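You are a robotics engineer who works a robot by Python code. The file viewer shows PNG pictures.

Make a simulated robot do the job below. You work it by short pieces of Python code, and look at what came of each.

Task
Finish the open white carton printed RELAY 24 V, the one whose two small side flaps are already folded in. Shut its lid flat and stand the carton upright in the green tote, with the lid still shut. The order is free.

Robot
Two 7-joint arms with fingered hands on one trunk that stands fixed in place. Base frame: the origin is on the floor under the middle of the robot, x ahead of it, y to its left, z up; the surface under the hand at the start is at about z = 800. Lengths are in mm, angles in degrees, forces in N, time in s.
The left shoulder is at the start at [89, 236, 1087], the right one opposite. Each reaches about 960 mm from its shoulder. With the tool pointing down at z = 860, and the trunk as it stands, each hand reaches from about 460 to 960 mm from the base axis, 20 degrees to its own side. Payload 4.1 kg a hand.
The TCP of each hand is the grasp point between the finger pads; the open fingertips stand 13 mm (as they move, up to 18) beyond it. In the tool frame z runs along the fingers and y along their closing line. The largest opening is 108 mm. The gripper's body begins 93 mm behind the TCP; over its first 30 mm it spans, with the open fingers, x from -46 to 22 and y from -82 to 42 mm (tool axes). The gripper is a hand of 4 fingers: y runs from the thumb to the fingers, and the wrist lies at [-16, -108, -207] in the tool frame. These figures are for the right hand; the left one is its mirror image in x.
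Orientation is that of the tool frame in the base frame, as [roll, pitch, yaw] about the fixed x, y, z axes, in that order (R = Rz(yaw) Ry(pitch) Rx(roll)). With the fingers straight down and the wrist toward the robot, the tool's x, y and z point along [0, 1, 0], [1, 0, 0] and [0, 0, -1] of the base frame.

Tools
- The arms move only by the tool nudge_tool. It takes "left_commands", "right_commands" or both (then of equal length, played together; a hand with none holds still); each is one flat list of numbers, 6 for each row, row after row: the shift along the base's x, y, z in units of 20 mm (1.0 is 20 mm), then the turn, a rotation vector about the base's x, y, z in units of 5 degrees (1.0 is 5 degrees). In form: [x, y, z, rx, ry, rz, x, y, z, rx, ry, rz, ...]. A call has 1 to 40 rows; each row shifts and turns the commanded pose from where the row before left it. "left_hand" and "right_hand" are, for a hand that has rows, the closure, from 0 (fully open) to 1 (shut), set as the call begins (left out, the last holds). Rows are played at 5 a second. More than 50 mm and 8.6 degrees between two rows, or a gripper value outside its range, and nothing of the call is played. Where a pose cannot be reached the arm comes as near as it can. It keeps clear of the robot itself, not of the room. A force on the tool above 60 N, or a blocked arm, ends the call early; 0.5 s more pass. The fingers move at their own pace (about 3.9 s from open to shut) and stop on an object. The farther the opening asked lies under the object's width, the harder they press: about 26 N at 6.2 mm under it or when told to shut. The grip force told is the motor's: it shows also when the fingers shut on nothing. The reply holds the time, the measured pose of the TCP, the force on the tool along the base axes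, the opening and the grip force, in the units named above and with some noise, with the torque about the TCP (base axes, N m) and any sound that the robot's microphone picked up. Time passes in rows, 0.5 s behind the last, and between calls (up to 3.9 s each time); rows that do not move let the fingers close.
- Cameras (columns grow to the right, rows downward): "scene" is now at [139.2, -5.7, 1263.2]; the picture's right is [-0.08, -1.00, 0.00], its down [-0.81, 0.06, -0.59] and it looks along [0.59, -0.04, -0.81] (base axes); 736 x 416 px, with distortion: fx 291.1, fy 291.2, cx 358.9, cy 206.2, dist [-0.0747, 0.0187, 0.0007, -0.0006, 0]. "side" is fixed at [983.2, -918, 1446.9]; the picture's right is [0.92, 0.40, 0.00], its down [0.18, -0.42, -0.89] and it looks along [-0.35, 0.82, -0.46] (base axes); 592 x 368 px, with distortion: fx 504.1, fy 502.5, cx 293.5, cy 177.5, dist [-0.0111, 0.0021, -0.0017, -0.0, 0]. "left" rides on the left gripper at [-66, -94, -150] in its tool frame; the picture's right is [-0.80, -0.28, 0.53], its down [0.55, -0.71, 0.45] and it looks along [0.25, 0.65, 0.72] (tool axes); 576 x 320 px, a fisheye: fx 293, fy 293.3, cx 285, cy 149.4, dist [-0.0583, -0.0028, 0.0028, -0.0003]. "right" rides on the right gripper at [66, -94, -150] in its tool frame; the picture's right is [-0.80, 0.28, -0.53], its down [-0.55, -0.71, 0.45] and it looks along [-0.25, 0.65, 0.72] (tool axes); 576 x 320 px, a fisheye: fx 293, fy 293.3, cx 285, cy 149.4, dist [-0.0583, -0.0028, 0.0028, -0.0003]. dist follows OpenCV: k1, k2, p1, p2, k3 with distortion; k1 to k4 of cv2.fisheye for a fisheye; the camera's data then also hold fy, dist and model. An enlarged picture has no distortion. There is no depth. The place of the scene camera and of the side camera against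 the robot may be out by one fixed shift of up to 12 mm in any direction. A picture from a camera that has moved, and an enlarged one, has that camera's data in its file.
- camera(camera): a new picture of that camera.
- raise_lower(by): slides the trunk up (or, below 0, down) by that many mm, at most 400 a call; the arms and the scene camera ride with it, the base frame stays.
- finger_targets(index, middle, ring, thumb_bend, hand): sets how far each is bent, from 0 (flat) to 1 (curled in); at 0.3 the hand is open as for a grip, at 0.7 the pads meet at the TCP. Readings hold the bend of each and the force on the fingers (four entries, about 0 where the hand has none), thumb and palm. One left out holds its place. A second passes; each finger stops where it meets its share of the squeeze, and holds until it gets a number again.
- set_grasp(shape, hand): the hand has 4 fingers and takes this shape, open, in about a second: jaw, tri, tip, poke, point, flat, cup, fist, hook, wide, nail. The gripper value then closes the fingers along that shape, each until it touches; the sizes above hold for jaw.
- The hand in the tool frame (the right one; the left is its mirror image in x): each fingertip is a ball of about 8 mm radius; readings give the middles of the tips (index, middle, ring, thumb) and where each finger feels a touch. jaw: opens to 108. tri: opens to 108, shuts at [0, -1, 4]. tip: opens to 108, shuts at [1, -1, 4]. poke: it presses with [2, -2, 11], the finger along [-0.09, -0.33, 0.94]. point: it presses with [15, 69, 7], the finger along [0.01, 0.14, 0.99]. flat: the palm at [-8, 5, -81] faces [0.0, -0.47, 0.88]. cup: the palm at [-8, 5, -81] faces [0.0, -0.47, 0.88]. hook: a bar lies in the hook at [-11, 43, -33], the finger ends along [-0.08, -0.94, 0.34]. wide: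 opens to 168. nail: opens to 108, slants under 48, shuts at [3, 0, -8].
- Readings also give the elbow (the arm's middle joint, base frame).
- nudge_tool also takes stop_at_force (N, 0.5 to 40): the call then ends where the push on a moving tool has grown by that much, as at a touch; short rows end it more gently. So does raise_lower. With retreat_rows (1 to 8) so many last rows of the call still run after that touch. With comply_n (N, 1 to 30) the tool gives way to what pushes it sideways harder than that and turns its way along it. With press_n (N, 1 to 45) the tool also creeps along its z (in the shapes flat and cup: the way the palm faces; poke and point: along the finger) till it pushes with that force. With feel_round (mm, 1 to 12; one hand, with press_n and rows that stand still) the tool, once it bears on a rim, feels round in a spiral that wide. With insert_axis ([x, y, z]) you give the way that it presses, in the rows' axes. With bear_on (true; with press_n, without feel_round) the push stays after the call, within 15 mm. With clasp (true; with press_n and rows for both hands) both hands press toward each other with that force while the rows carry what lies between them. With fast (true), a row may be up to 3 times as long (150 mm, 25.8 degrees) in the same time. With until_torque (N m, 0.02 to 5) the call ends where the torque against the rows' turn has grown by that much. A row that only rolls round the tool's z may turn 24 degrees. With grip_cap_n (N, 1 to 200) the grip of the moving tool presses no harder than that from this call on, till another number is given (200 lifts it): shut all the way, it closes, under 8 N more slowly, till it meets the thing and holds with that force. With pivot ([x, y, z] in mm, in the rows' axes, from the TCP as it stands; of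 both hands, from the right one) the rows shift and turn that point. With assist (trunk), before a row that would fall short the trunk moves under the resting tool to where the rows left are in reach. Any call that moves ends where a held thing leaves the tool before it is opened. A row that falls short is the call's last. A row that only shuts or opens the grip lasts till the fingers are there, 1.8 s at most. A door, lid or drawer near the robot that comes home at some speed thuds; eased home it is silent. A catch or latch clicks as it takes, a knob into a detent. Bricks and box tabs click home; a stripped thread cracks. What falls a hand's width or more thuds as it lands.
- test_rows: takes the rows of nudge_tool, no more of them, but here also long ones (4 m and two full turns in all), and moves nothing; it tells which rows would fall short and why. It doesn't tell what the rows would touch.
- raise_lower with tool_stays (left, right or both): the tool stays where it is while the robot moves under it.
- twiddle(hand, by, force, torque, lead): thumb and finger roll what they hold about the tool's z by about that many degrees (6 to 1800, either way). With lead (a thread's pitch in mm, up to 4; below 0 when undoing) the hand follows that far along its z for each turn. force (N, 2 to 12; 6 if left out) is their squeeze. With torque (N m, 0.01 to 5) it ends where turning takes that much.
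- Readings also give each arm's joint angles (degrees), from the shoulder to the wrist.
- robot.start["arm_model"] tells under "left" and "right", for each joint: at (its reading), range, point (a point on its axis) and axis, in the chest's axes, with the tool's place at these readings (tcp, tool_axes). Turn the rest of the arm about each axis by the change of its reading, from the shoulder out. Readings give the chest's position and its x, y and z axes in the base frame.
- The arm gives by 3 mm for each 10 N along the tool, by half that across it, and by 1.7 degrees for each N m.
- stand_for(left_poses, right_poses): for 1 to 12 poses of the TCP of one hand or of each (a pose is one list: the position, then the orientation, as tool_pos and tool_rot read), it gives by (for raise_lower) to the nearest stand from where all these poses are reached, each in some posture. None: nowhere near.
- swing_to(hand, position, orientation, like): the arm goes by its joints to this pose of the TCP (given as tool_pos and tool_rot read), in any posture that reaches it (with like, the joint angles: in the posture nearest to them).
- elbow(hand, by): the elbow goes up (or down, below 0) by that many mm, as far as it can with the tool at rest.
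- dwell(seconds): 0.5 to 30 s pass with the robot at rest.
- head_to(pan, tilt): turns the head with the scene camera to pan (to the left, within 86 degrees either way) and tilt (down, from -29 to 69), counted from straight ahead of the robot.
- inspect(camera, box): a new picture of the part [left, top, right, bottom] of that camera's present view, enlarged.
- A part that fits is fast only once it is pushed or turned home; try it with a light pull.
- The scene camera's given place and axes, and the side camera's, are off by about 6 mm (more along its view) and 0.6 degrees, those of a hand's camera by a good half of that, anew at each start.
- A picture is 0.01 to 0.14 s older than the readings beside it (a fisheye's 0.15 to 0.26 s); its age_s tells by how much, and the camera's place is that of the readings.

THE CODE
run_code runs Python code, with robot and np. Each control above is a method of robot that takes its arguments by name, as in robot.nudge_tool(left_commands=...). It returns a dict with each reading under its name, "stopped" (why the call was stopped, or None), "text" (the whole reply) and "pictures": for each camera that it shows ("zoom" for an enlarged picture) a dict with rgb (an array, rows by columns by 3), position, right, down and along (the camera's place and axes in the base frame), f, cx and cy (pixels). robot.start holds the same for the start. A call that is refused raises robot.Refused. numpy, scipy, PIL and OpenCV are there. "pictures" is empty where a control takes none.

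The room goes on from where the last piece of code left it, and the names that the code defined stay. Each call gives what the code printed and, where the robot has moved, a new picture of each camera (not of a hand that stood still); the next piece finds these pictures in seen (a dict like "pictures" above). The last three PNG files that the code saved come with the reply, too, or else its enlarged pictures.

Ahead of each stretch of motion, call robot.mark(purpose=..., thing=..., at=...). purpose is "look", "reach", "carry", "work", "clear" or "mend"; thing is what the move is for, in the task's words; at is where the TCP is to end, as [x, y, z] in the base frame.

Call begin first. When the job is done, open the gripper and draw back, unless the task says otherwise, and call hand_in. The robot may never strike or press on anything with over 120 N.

Request:
begin()

```text
The code runs in /workdir/runs/start0.
time_s: 0.0
left_tool_pos: [585.0, 335.3, 1110.8]
left_tool_rot: [-179.9, 0.0, 90.0]
left_ft_force: [0.5, -0.5, -0.3]
left_ft_torque: [0.0, 0.01, -0.02]
left_finger_gap: 107.8
left_finger_force: 0.0
left_shape: jaw
left_bend: [0.3, 0.3, 0.3, 0.3]
left_finger forces: [0.0, 0.0, 0.1, 0.0, 0.0, 0.1]
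left_fingertips: [[-9.3, 60.9, 4.5], [9.9, 61.3, 4.3], [27.9, 62.6, 0.4], [7.8, -61.1, 1.7]]
left_joint angles: [58.8, 62.2, -9.1, 121.7, 70.7, -115.2, 50.7]
left_elbow: [338.6, 527.3, 1054.1]
right_tool_pos: [656.4, -157.3, 1084.8]
right_tool_rot: [-180.0, 0.0, 90.0]
right_ft_force: [-0.2, -0.3, 0.1]
right_ft_torque: [-0.01, 0.0, -0.03]
right_finger_gap: 107.8
right_finger_force: 0.1
right_shape: jaw
right_bend: [0.3, 0.3, 0.3, 0.3]
right_finger forces: [0.1, 0.0, 0.0, 0.0, 0.1, 0.1]
right_fingertips: [[9.2, 61.3, 4.3], [-9.4, 62.8, 4.1], [-28.7, 61.6, 0.2], [-7.2, -61.3, 1.9]]
right_joint angles: [89.0, 57.9, -50.4, 92.3, -108.3, 92.4, -129.7]
right_elbow: [397.3, -451.7, 1180.8]
trunk travel left (down, up): [-584.0, 356.0]
chest position: [4.9, 0.9, 1075.4]
chest axes: [[1.0, -0.0002, -0.0043], [0.0002, 1.0, -0.0005], [0.0043, 0.0005, 1.0]]
head pan, tilt: [-4.3, 53.8]
at 0 s; pictures: scene, right, left, side
```

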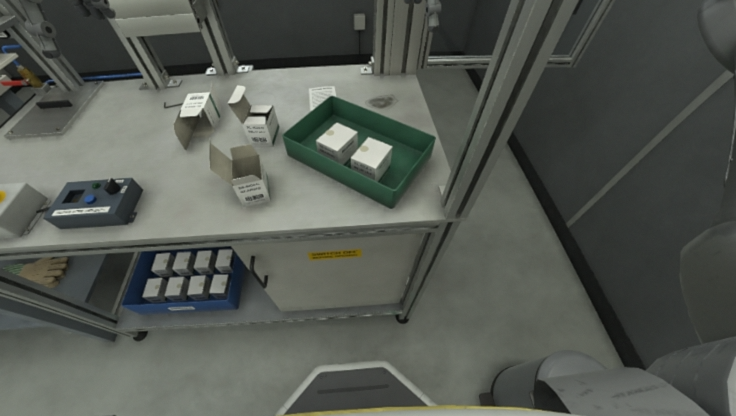

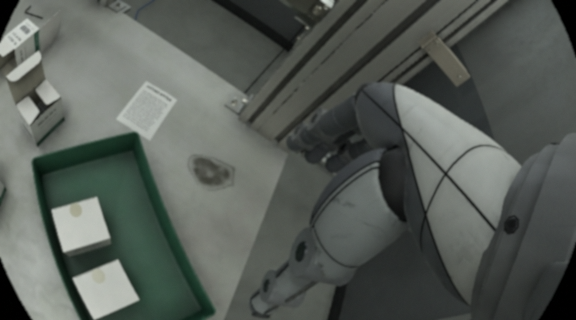

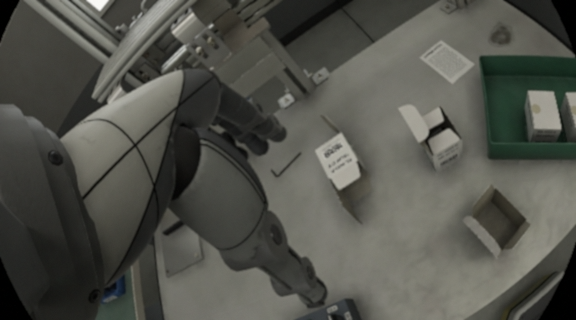

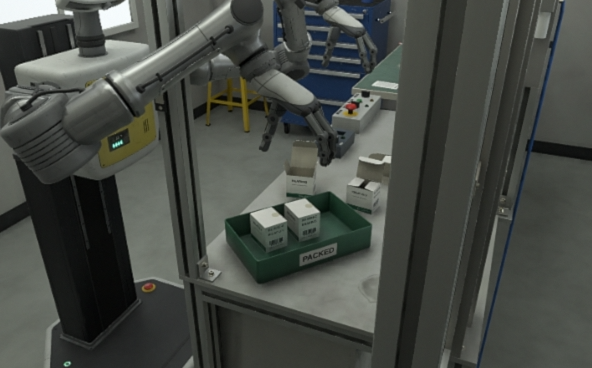

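```python
from PIL import Image
import cv2
print(robot.start.keys())
for k,p in robot.start['pictures'].items():
    print(k,{a:(b if a!='rgb' else b.shape) for a,b in p.items()})
z1=robot.inspect(camera='scene',box=[205,70,305,160])['pictures']['zoom']
z2=robot.inspect(camera='side',box=[325,140,415,225])['pictures']['zoom']
z3=robot.inspect(camera='left',box=[380,85,480,185])['pictures']['zoom']
for z in (z1,z2,z3): print({a:(b if a!='rgb' else b.shape) for a,b in z.items()})
print(robot.start['arm_model'])
```

```text
dict_keys(['stopped', 'text', 'time_s', 'left_tool_pos', 'left_tool_rot', 'left_ft_force', 'left_ft_torque', 'left_finger_gap', 'left_finger_force', 'left_shape', 'left_bend', 'left_finger forces', 'left_fingertips', 'left_joint angles', 'left_elbow', 'right_tool_pos', 'right_tool_rot', 'right_ft_force', 'right_ft_torque', 'right_finger_gap', 'right_finger_force', 'right_shape', 'right_bend', 'right_finger forces', 'right_fingertips', 'right_joint angles', 'right_elbow', 'trunk travel left (down, up)', 'chest position', 'chest axes', 'head pan, tilt', 'pictures', 'arm_model'])
scene {'position': array([ 139.2,   -5.7, 1263.2]), 'right': array([-7.540e-02, -9.972e-01,  8.000e-04]), 'down': array([-0.8069,  0.0605, -0.5875]), 'along': array([ 0.5858, -0.045 , -0.8092]), 'f': 291.1, 'cx': 358.9, 'cy': 206.2, 'fy': 291.2, 'dist': array([-0.0747,  0.0187,  0.0007, -0.0006,  0.    ]), 'model': 'radial', 'age_s': 0.046, 'rgb': (416, 736, 3)}
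right {'position': array([ 561.9,  -89.8, 1234.4]), 'right': array([ 0.2834, -0.7972,  0.533 ]), 'down': array([-0.7065, -0.5494, -0.4461]), 'along': array([ 0.6485, -0.2501, -0.7189]), 'f': 293.0, 'cx': 285.0, 'cy': 149.4, 'fy': 293.3, 'dist': array([-0.0583, -0.0028,  0.0028, -0.0003]), 'model': 'fisheye', 'age_s': 0.201, 'rgb': (320, 576, 3)}
left {'position': array([ 492.5,  273. , 1260.8]), 'right': array([-0.2842, -0.7982, -0.5312]), 'down': array([-0.707 ,  0.5486, -0.4462]), 'along': array([ 0.6476,  0.2488, -0.7202]), 'f': 293.0, 'cx': 285.0, 'cy': 149.4, 'fy': 293.3, 'dist': array([-0.0583, -0.0028,  0.0028, -0.0003]), 'model': 'fisheye', 'age_s': 0.175, 'rgb': (320, 576, 3)}
side {'position': array([ 983.2, -918. , 1446.9]), 'right': array([0.9175, 0.3977, 0.    ]), 'down': array([ 0.1825, -0.4211, -0.8884]), 'along': array([-0.3534,  0.8152, -0.459 ]), 'f': 504.1, 'cx': 293.5, 'cy': 177.5, 'fy': 502.5, 'dist': array([-0.0111,  0.0021, -0.0017, -0.    ,  0.    ]), 'model': 'radial', 'age_s': 0.044, 'rgb': (368, 592, 3)}
{'position': array([ 139.2,   -5.7, 1263.2]), 'right': array([-7.540e-02, -9.972e-01,  8.000e-04]), 'down': array([-0.8069,  0.0605, -0.5875]), 'along': array([ 0.5858, -0.045 , -0.8092]), 'f': 1278.2, 'cx': 836.7, 'cy': 619.6, 'age_s': 0.046, 'rgb': (416, 736, 3)}
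{'position': array([ 983.2, -918. , 1446.9]), 'right': array([0.9175, 0.3977, 0.    ]), 'down': array([ 0.1825, -0.4211, -0.8884]), 'along': array([-0.3534,  0.8152, -0.459 ]), 'f': 2202.5, 'cx': -38.7, 'cy': 164.4, 'age_s': 0.044, 'rgb': (373, 592, 3)}
{'position': array([ 492.5,  273. , 1260.8]), 'right': array([-0.2842, -0.7982, -0.5312]), 'down': array([-0.707 ,  0.5486, -0.4462]), 'along': array([ 0.6476,  0.2488, -0.7202]), 'f': 1153.0, 'cx': -390.8, 'cy': 360.8, 'age_s': 0.175, 'rgb': (576, 576, 3)}
{'left': {'at': [58.75, 62.2, -9.12, 121.7, 70.69, -115.19, 50.74], 'range': [[-66.0, 170.0], [-23.0, 147.0], [-147.0, 147.0], [2.0, 144.0], [-164.0, 164.0], [-115.0, 115.0], [-172.0, 172.0]], 'point': [[65.3, 165.1, 0.7], [83.9, 235.6, 10.8], [153.4, 325.7, -5.1], [334.6, 525.1, -19.5], [381.7, 466.4, 61.2], [465.9, 350.3, 245.7], [499.3, 350.4, 202.1]], 'axis': [[0.0013, -0.9552, -0.296], [0.5152, -0.2531, 0.8189], [-0.605, -0.7841, 0.1383], [0.5177, -0.5194, -0.6798], [-0.1967, 0.701, -0.6855], [-0.6146, -0.6329, -0.4709], [-0.6075, -0.001, 0.7943]], 'slides': [False, False, False, False, False, False, False], 'tcp': [575.6, 334.4, 39.6], 'tool_axes': [[-0.0007, 1.0, 0.0007], [1.0, 0.0007, 0.0071], [0.0071, 0.0007, -1.0]]}, 'right': {'at': [88.98, 57.91, -50.41, 92.29, -108.29, 92.45, -129.74], 'range': [[-66.0, 170.0], [-23.0, 147.0], [-147.0, 147.0], [2.0, 144.0], [-164.0, 164.0], [-115.0, 115.0], [-172.0, 172.0]], 'point': [[65.3, -166.2, 0.5], [87.0, -233.5, 21.0], [173.9, -305.6, 42.0], [393.0, -450.2, 104.5], [468.4, -387.9, 155.5], [536.7, -173.8, 219.9], [570.1, -173.8, 176.2]], 'axis': [[-0.0013, -0.9555, 0.295], [-0.0137, -0.295, -0.9554], [0.757, -0.6273, 0.1828], [-0.4057, -0.232, 0.8841], [0.4815, 0.7679, 0.4225], [-0.6104, 0.6397, -0.4672], [0.6079, 0.0001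, -0.794]], 'slides': [False, False, False, False, False, False, False], 'tcp': [646.5, -157.6, 13.7], 'tool_axes': [[0.0003, 1.0, 0.0004], [1.0, -0.0003, 0.0076], [0.0076, 0.0004, -1.0]]}}
at 0 s; pictures: 002_zoom.png, 003_zoom.png, 004_zoom.png
```

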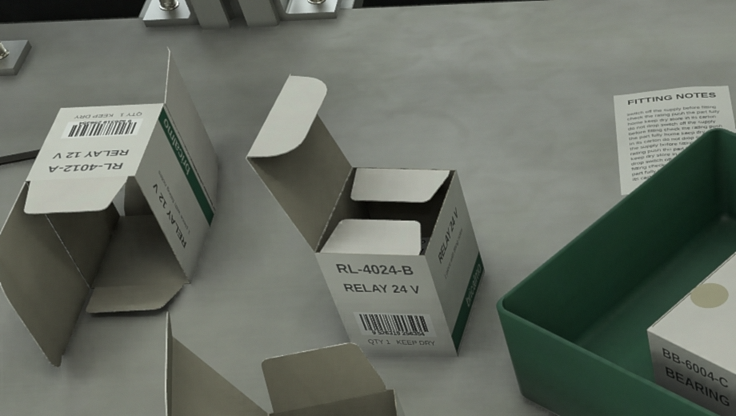

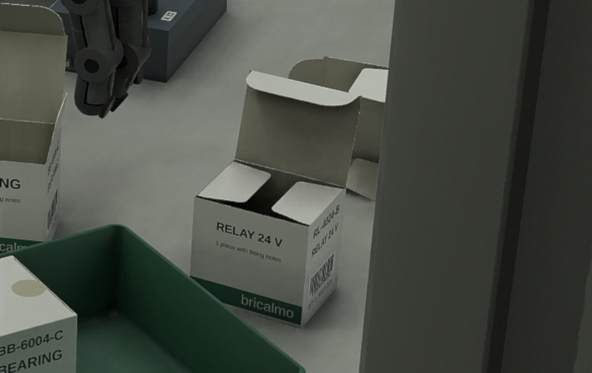

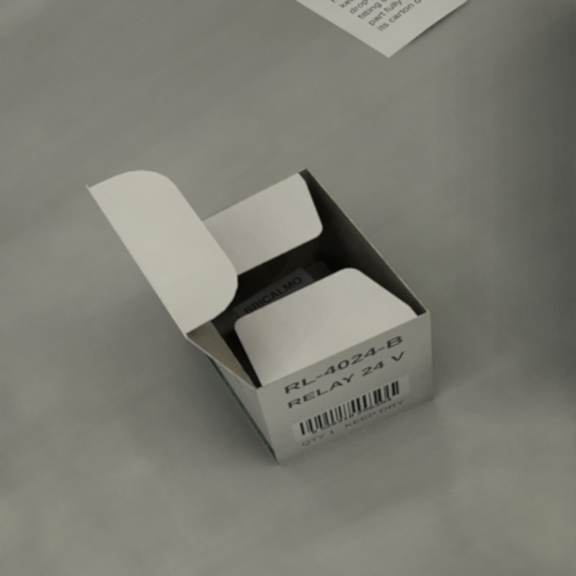

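```python
def ray(p,u,v):
    f=p['f'];fy=p.get('fy',f)
    K=np.array([[f,0,p['cx']],[0,fy,p['cy']],[0,0,1.]])
    pt=np.array([[[u,v]]],float)
    if p.get('model')=='fisheye': x,y=cv2.fisheye.undistortPoints(pt,K,np.array(p['dist'],float))[0,0]
    elif p.get('model')=='radial': x,y=cv2.undistortPoints(pt,K,np.array(p['dist'],float))[0,0]
    else: x,y=(u-p['cx'])/f,(v-p['cy'])/fy
    d=np.array(p['right'])*x+np.array(p['down'])*y+np.array(p['along'])
    return np.array(p['position'],float),d/np.linalg.norm(d)
def proj(p,X):
    X=np.atleast_2d(np.array(X,float))-np.array(p['position'])
    C=np.stack([X@p['right'],X@p['down'],X@p['along']],1)
    f=p['f'];fy=p.get('fy',f)
    K=np.array([[f,0,p['cx']],[0,fy,p['cy']],[0,0,1.]])
    if p.get('model')=='fisheye': return cv2.fisheye.projectPoints(C[None],np.zeros(3),np.zeros(3),K,np.array(p['dist'],float))[0][0]
    d=np.array(p['dist'],float) if p.get('model')=='radial' else np.zeros(5)
    return cv2.projectPoints(C,np.zeros(3),np.zeros(3),K,d)[0][:,0]
def tri(*obs):
    A=np.zeros((3,3));b=np.zeros(3);rs=[]
    for p,u,v in obs:
        o,d=ray(p,u,v);M=np.eye(3)-np.outer(d,d);A+=M;b+=M@o;rs.append((o,M))
    X=np.linalg.solve(A,b)
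    return X.round(1),[round(float(np.linalg.norm(M@(X-o))),1) for o,M in rs]
def onz(p,u,v,z):
    o,d=ray(p,u,v);return (o+d*(z-o[2])/d[2]).round(1)
def save(p,name,s=2):
    im=Image.fromarray(p['rgb']);im=im.resize((int(im.width*s),int(im.height*s)),Image.BICUBIC);im.save(name)
a1=robot.inspect(camera='scene',box=[222,82,290,150])['pictures']['zoom']
a2=robot.inspect(camera='side',box=[338,152,398,217])['pictures']['zoom']
a3=robot.inspect(camera='right',box=[0,48,85,148])['pictures']['zoom']
save(a1,'a1.png');save(a2,'a2.png');save(a3,'a3.png')
for z in (a1,a2,a3): print(z['rgb'].shape,z['f'])
```

```text
(416, 736, 3) 1697.8
(373, 592, 3) 2881.0
(576, 576, 3) 542.9
at 0 s; pictures: a1.png, a2.png, a3.png
```

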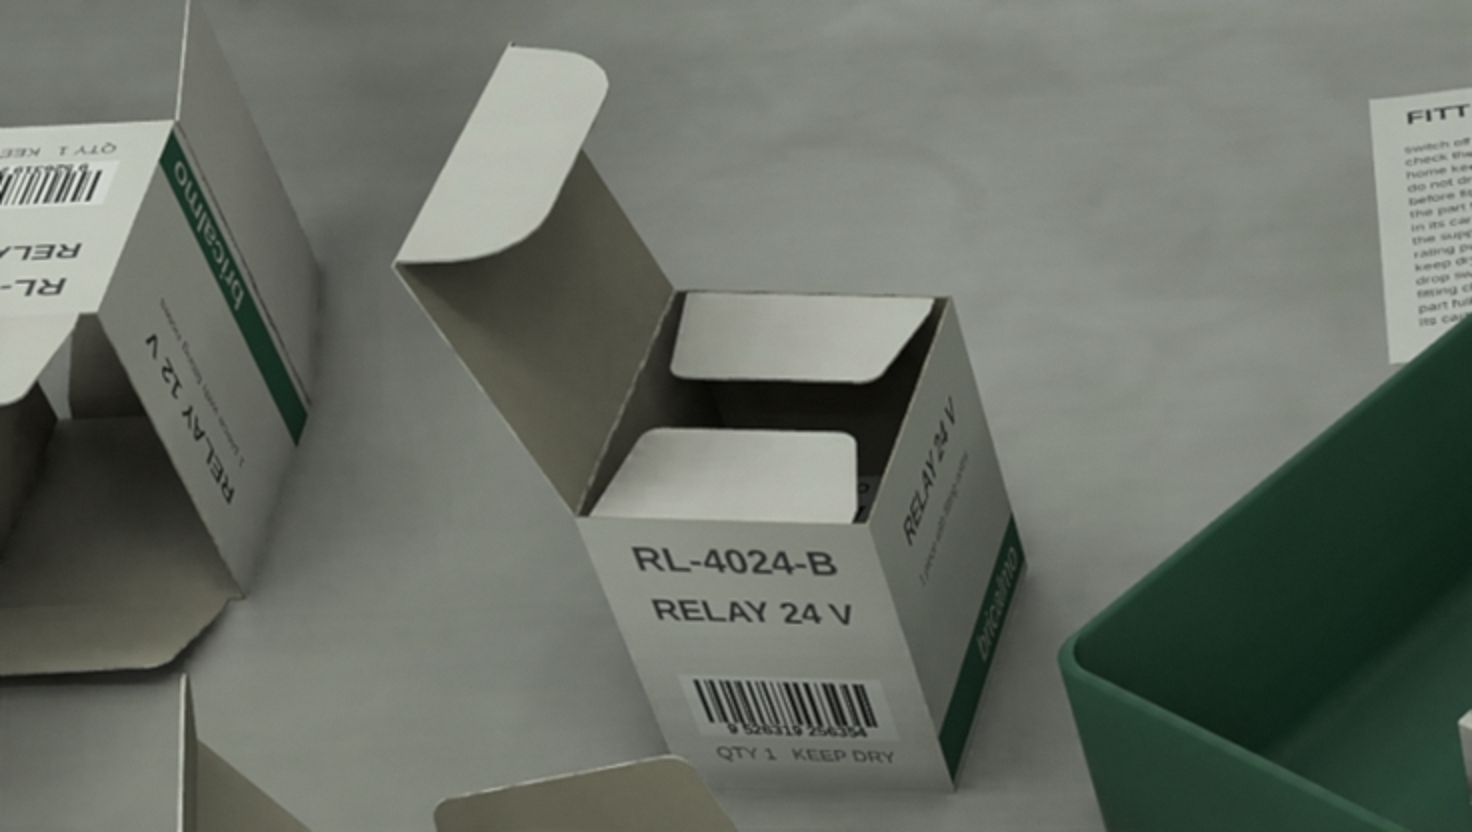

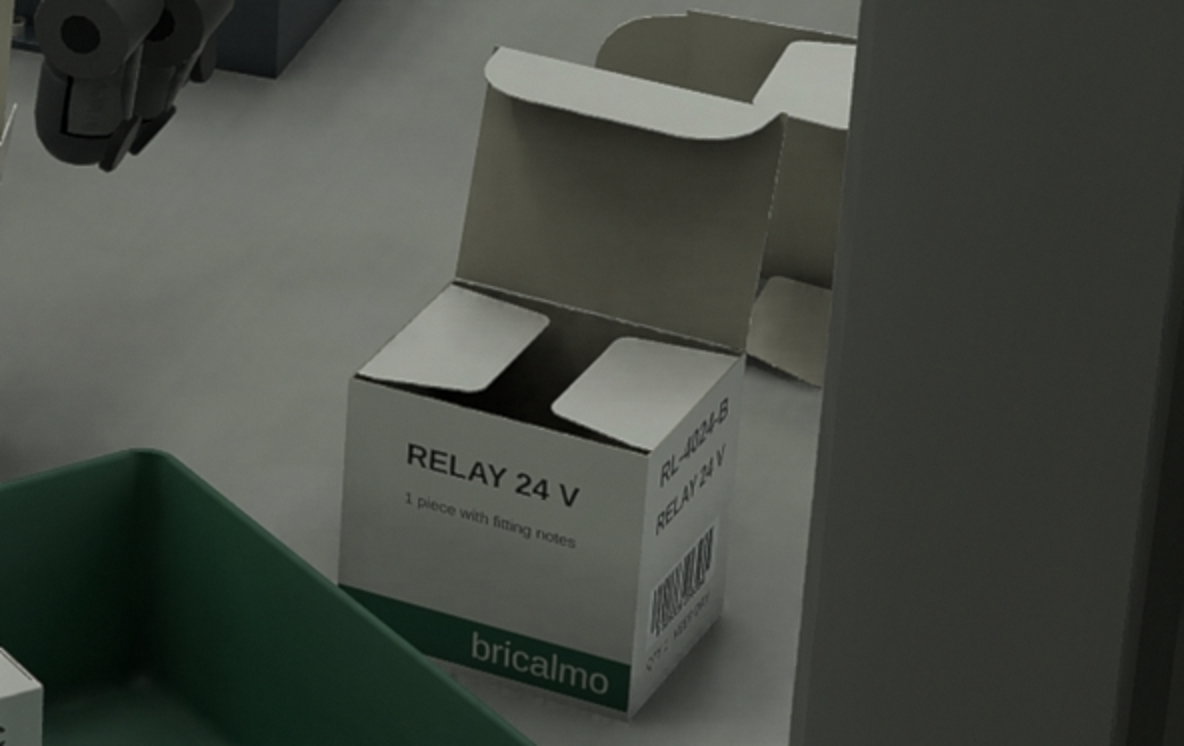

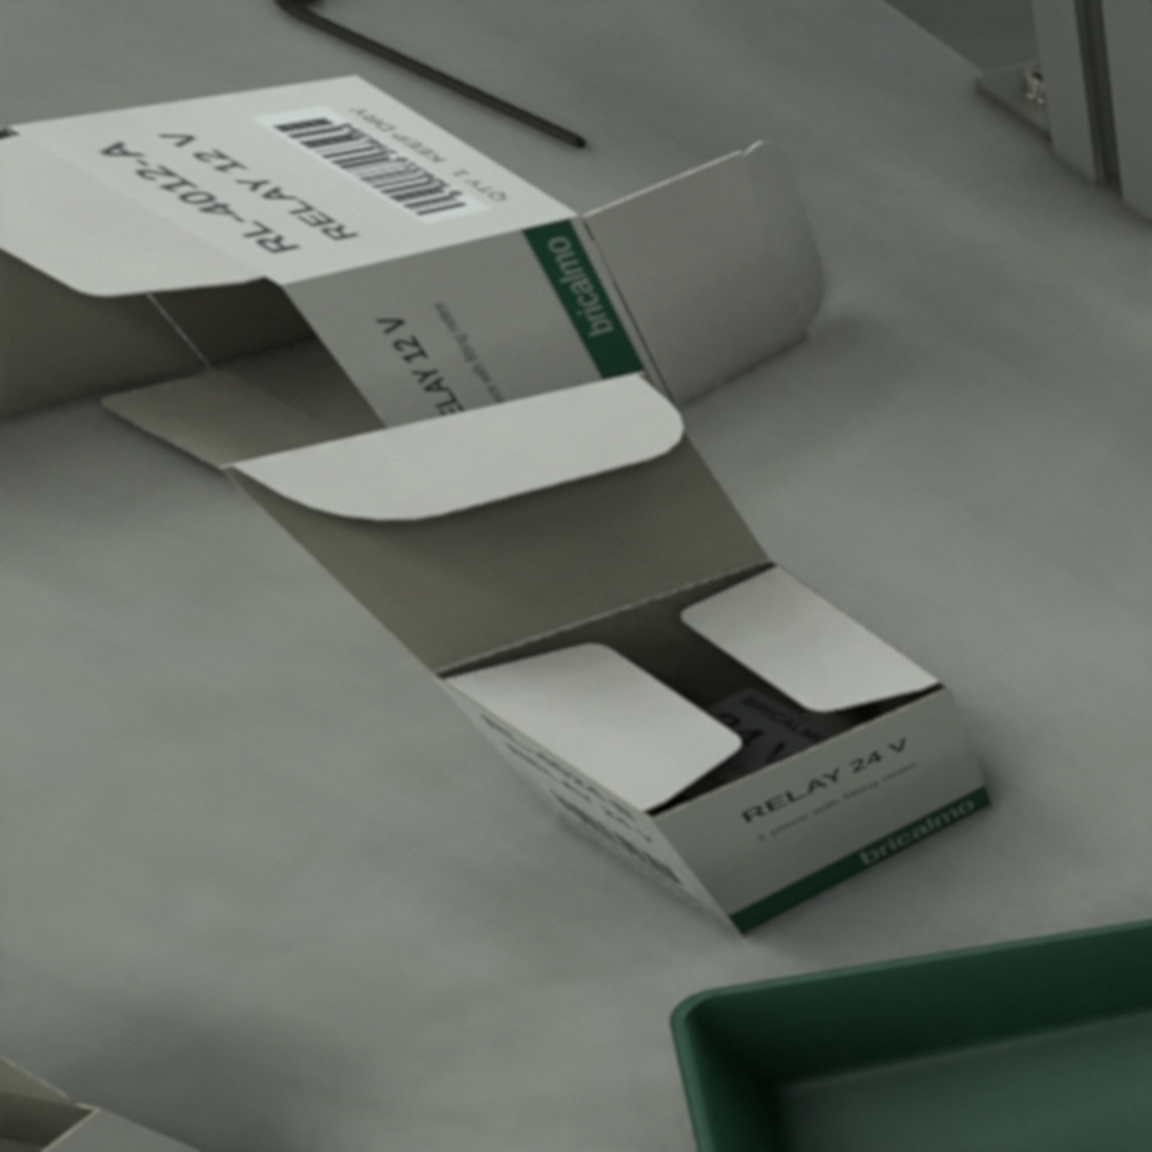

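```python
O={'NH':[(a1,578,517),(a2,456,278),(a3,436,675),(z3,516,778)],
'NR':[(a1,868,524),(a2,353,376),(a3,650,816),(z3,856,624)],
'FH':[(a1,675,290),(a2,745,353),(a3,774,562)],
'FR':[(a1,950,297),(a2,649,454),(a3,945,685),(z3,610,336)],
'LN':[(a1,393,265),(a2,497,47),(a3,224,468),(z3,372,674)],
'LF':[(a1,511,43),(a2,785,115),(a3,642,372),(z3,174,372)],
'bNR':[(a1,953,789),(a3,743,935),(z3,868,798)],
'bFR':[(a1,1027,567),(a2,628,714),(a3,992,803)]}
P={}
for k,o in O.items():
    P[k],e=tri(*[(p,u/2-.25,v/2-.25) for p,u,v in o]);print(k,P[k],e)
    oo=[(p,u/2-.25,v/2-.25) for p,u,v in o if p is a3 or p is z3]
    if len(oo)>1: print('   hands',tri(*oo))
b1=robot.inspect(camera='scene',box=[270,85,450,215])['pictures']['zoom']
b2=robot.inspect(camera='side',box=[215,130,395,290])['pictures']['zoom']
b3=robot.inspect(camera='scene',box=[150,70,310,215])['pictures']['zoom']
save(b1,'b1.png');save(b2,'b2.png');save(b3,'b3.png')
```

```text
NH [672.1 203.9 858.4] [6.9, 3.1, 4.2, 5.3]
   hands (array([671.1, 200.2, 861.3]), [3.7, 3.7])
NR [665.7 150.1 858.8] [6.9, 3.4, 4.1, 5.3]
   hands (array([664.6, 146.7, 862.3]), [3.6, 3.6])
FH [741.2 199.2 855.2] [6.3, 2.6, 3.8]
FR [734.8 142.1 858.9] [6.7, 3.7, 3.7, 5.4]
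   hands (array([733.7, 139.1, 862.1]), [3.6, 3.6])
LN [674.2 219.  910.4] [6.8, 3.9, 4.0, 5.7]
   hands (array([673.1, 215.2, 913.8]), [3.8, 3.8])
LF [742.6 210.8 910.7] [6.6, 4.5, 2.9, 5.7]
   hands (array([741.3, 207.4, 914.4]), [3.5, 3.5])
bNR [663.4 149.4 798.4] [6.2, 5.2, 4.1]
   hands (array([664.4, 146.1, 796.5]), [3.3, 3.3])
bFR [734.8 144.1 790.9] [5.5, 1.9, 3.7]
at 0 s; pictures: b1.png, b2.png, b3.png
```

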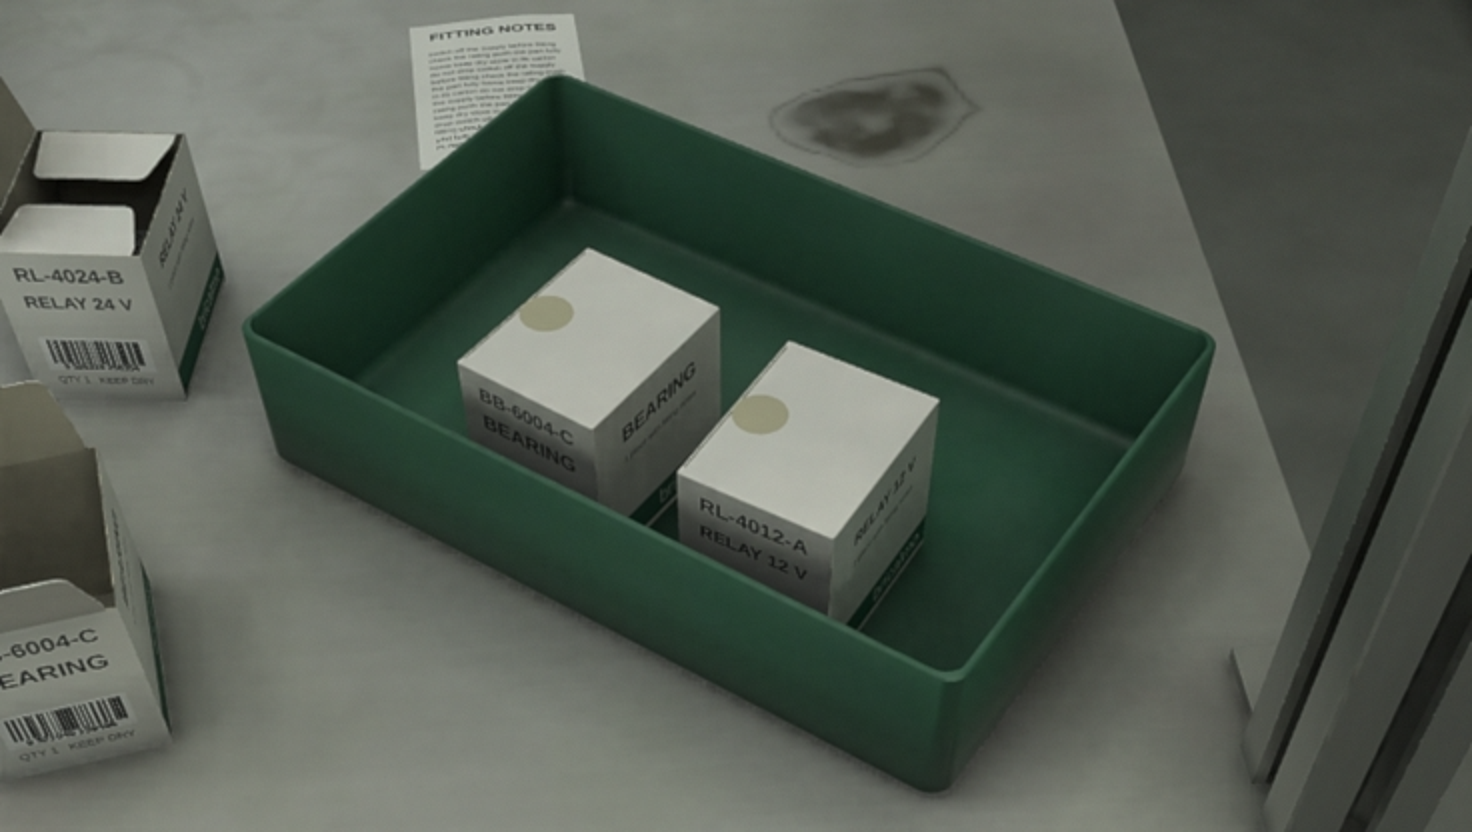

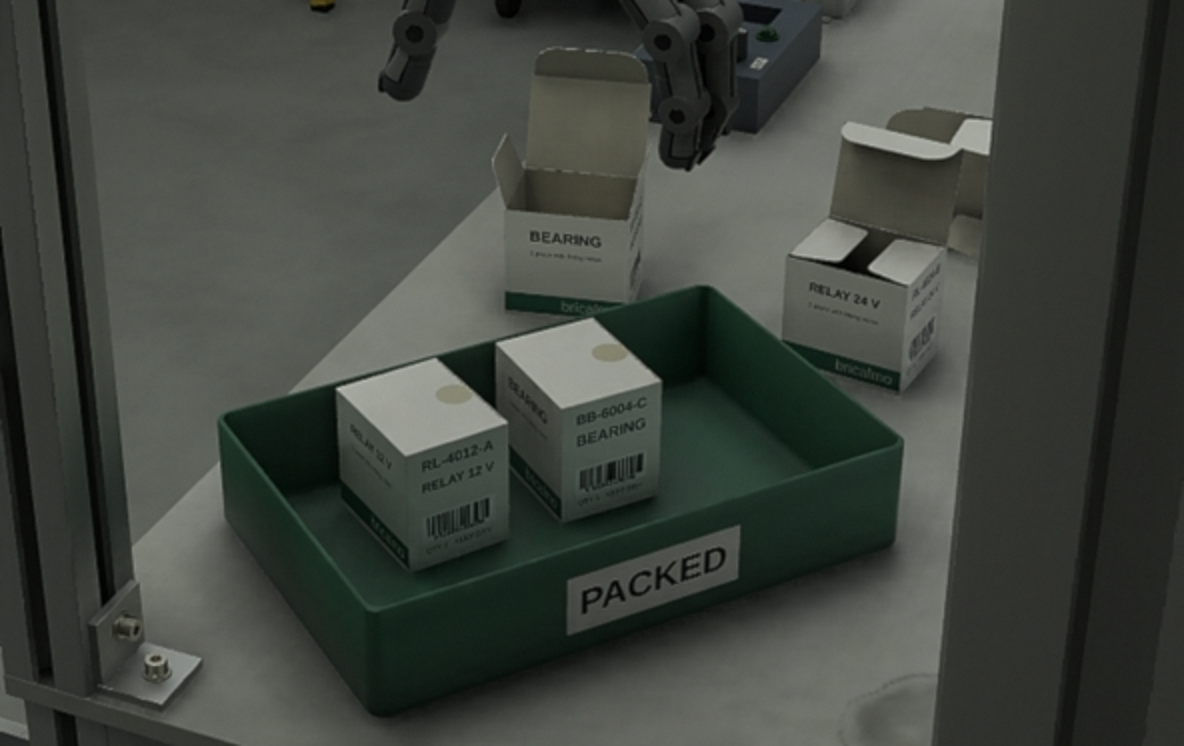

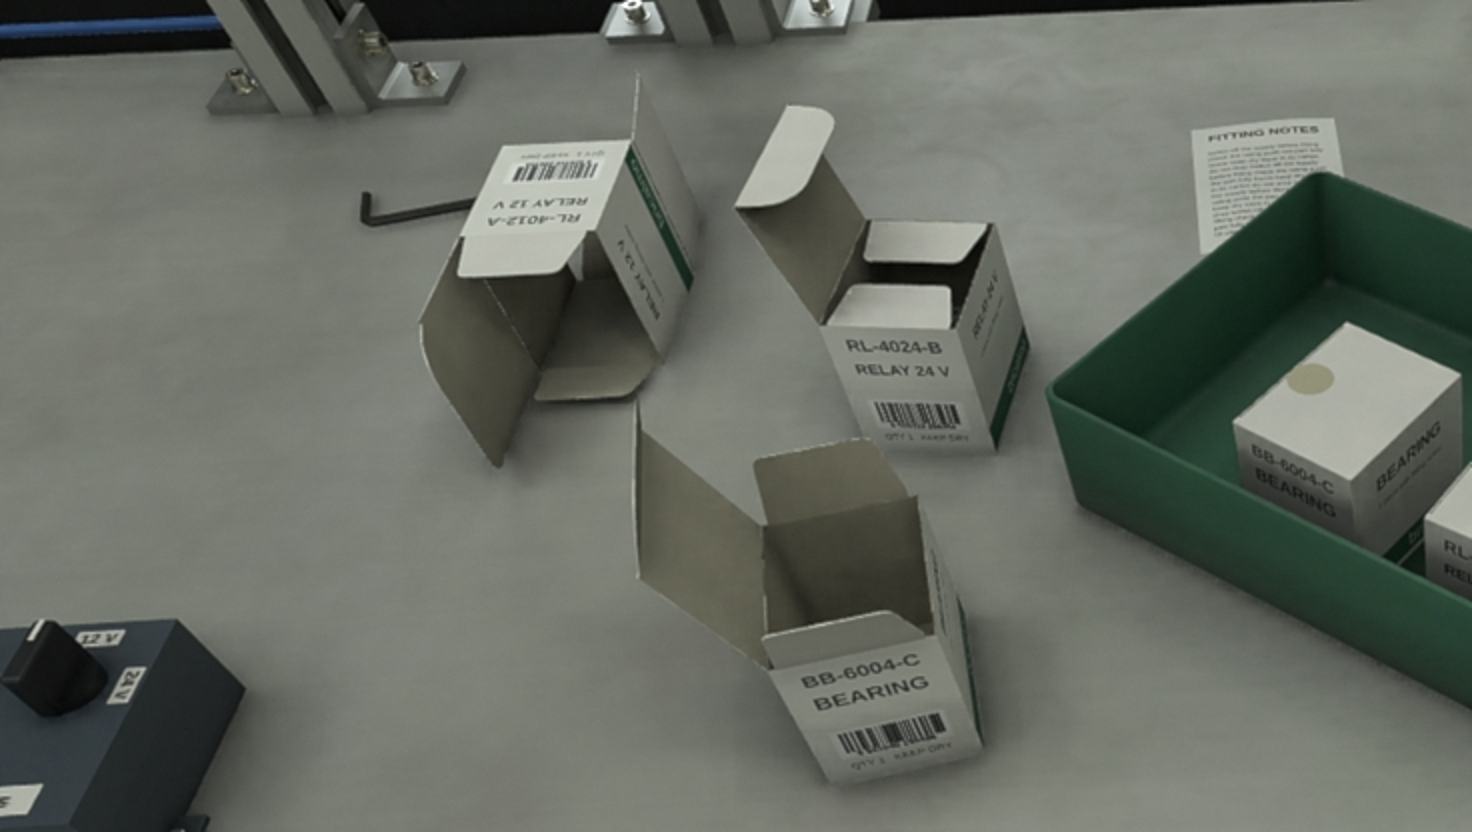

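```python
c1=robot.inspect(camera='right',box=[25,120,225,320])['pictures']['zoom']
c2=robot.inspect(camera='left',box=[400,20,576,200])['pictures']['zoom']
c3=robot.inspect(camera='left',box=[290,80,540,280])['pictures']['zoom']
save(c1,'c1.png');save(c2,'c2.png');save(c3,'c3.png')
```

```text
at 0 s; pictures: c1.png, c2.png, c3.png
```

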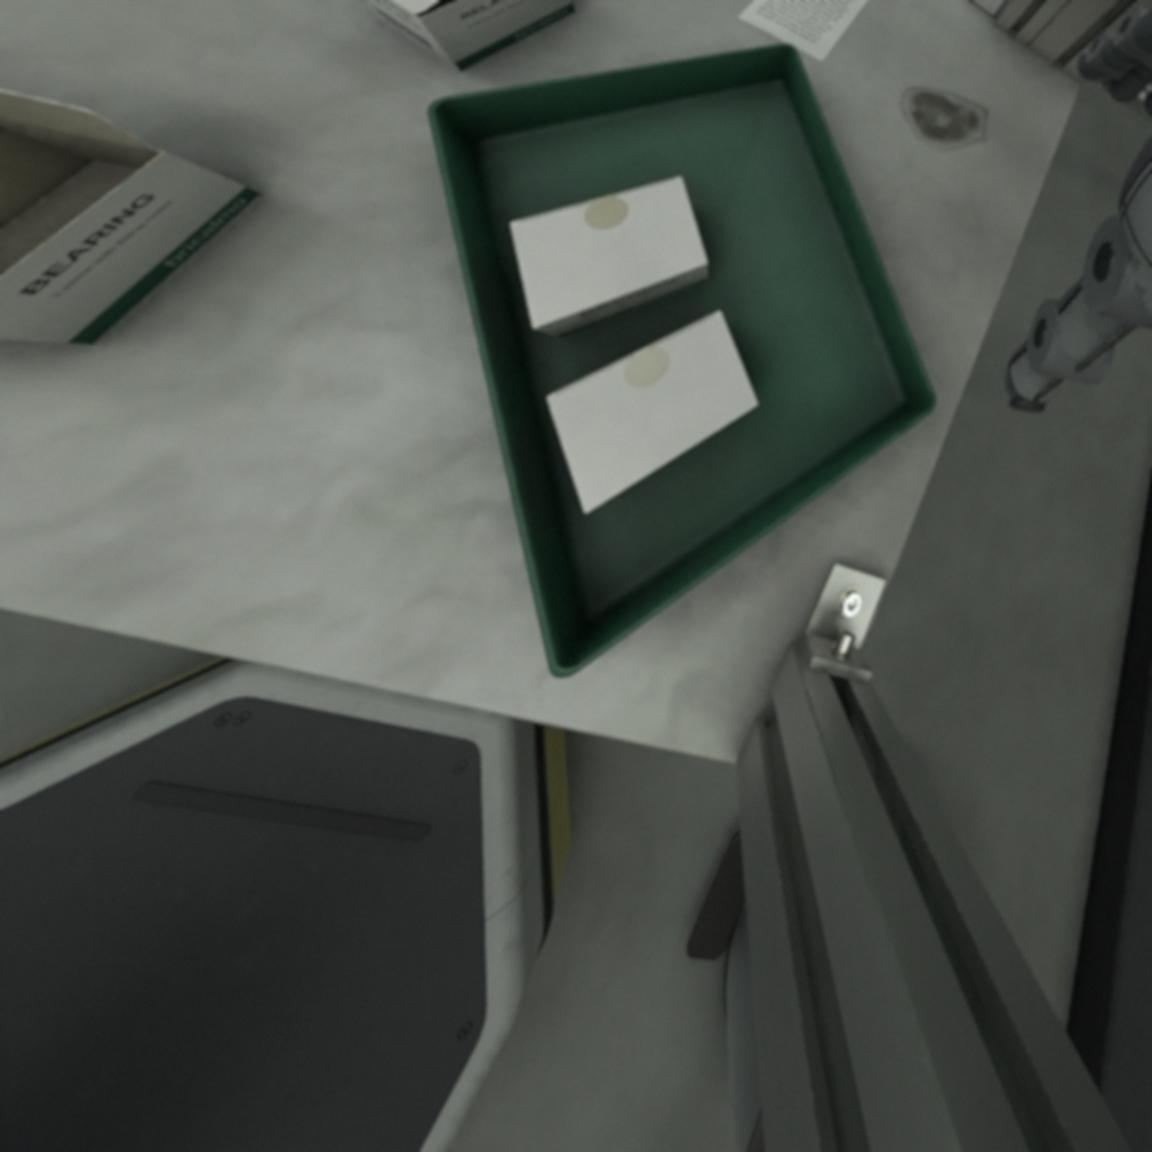

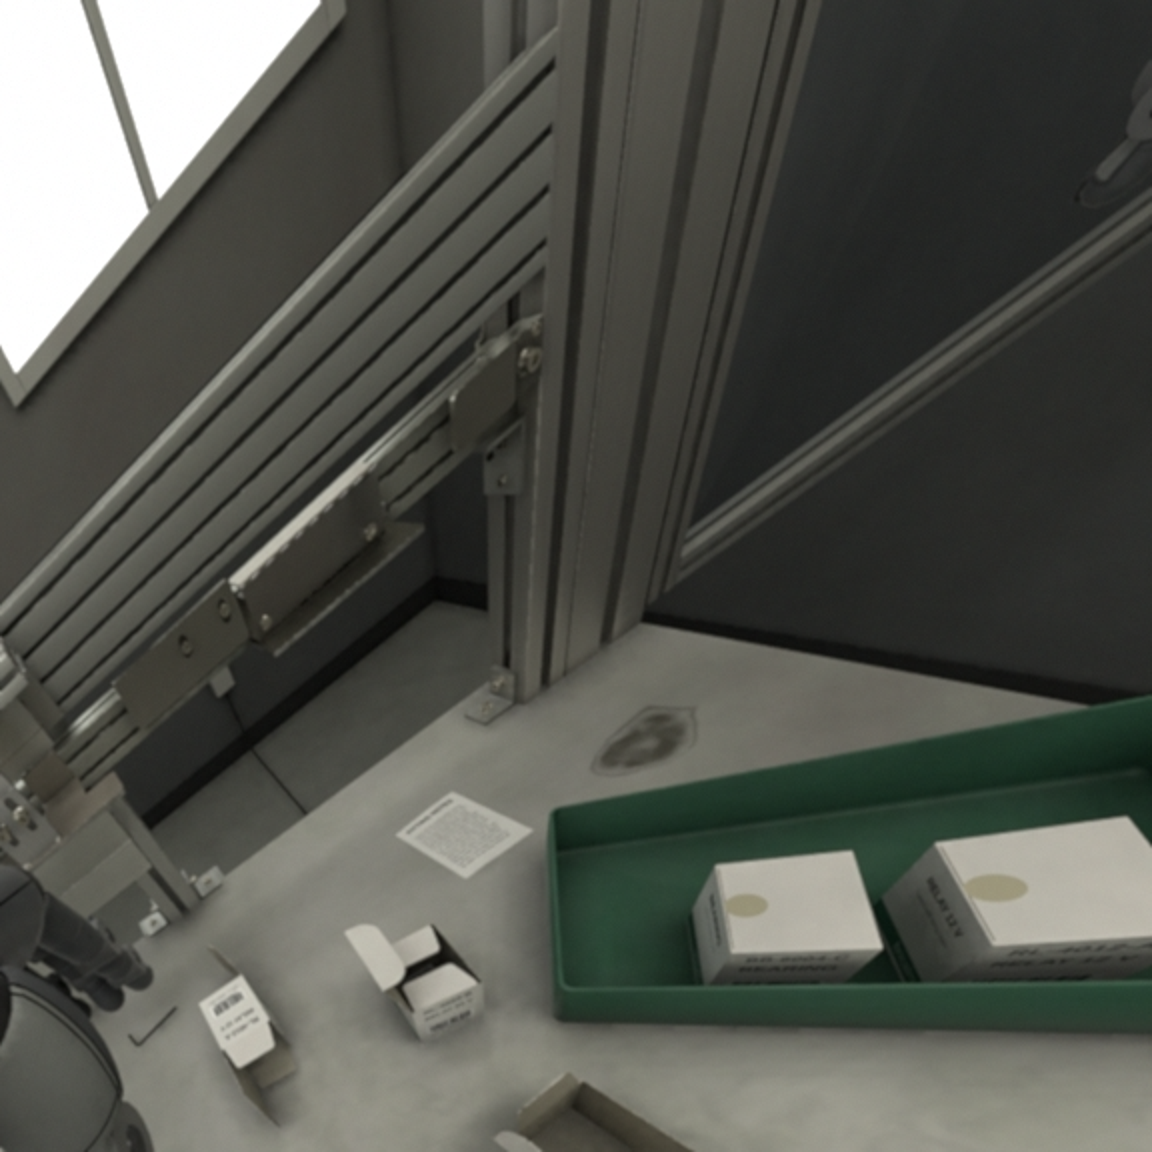

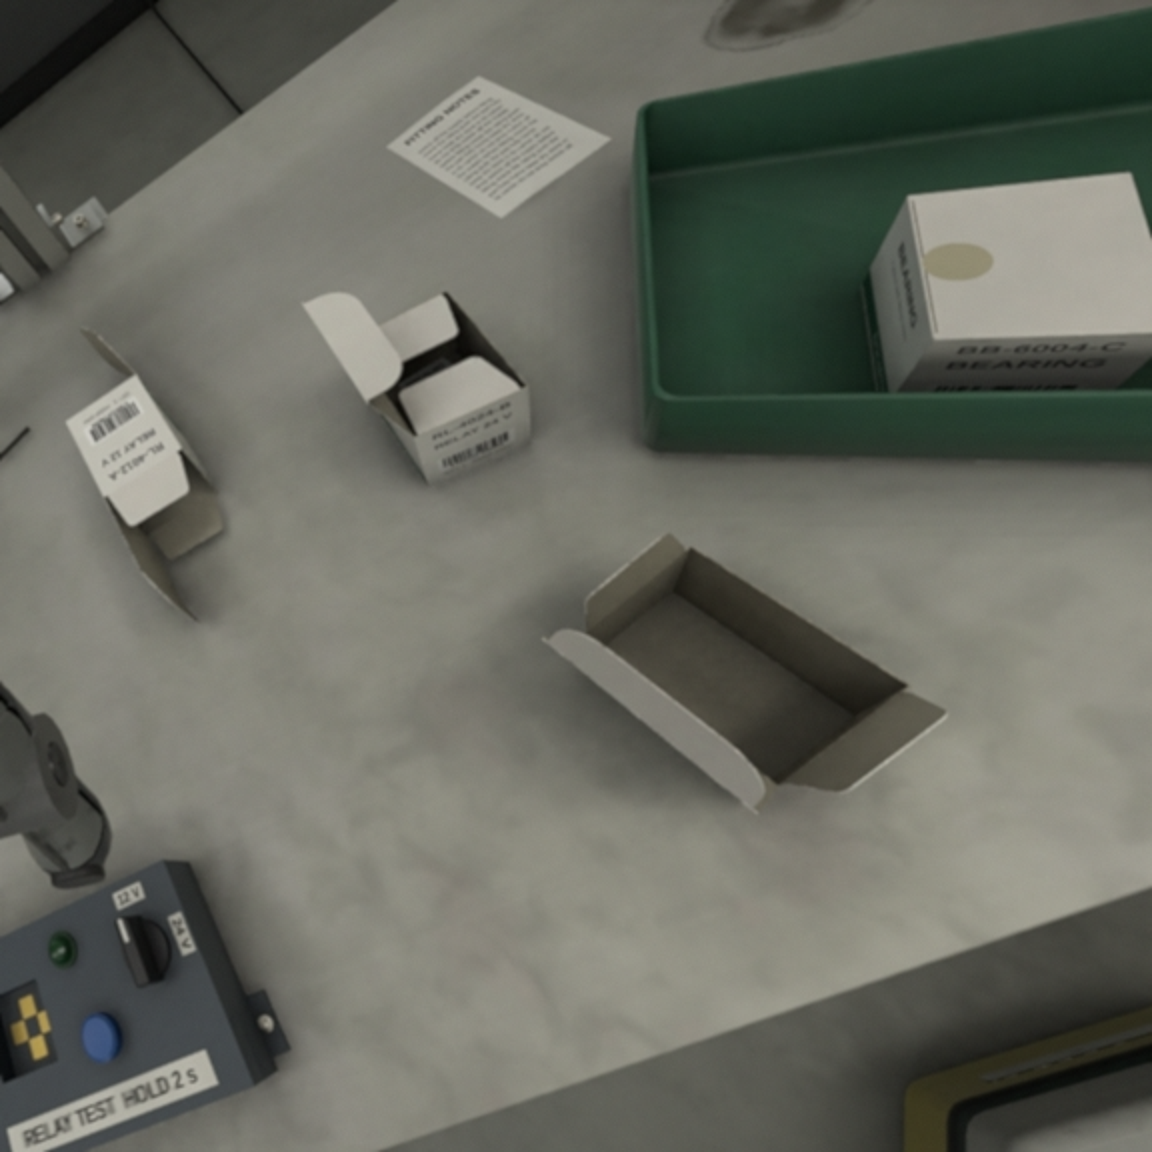

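```python
d1=robot.inspect(camera='side',box=[220,0,400,180])['pictures']['zoom']
save(d1,'d1.png')
save(robot.start['pictures']['scene'],'d2.png',2)
save(robot.start['pictures']['left'],'d3.png',2.5)
```

```text
at 0 s; pictures: d1.png, d2.png, d3.png
```

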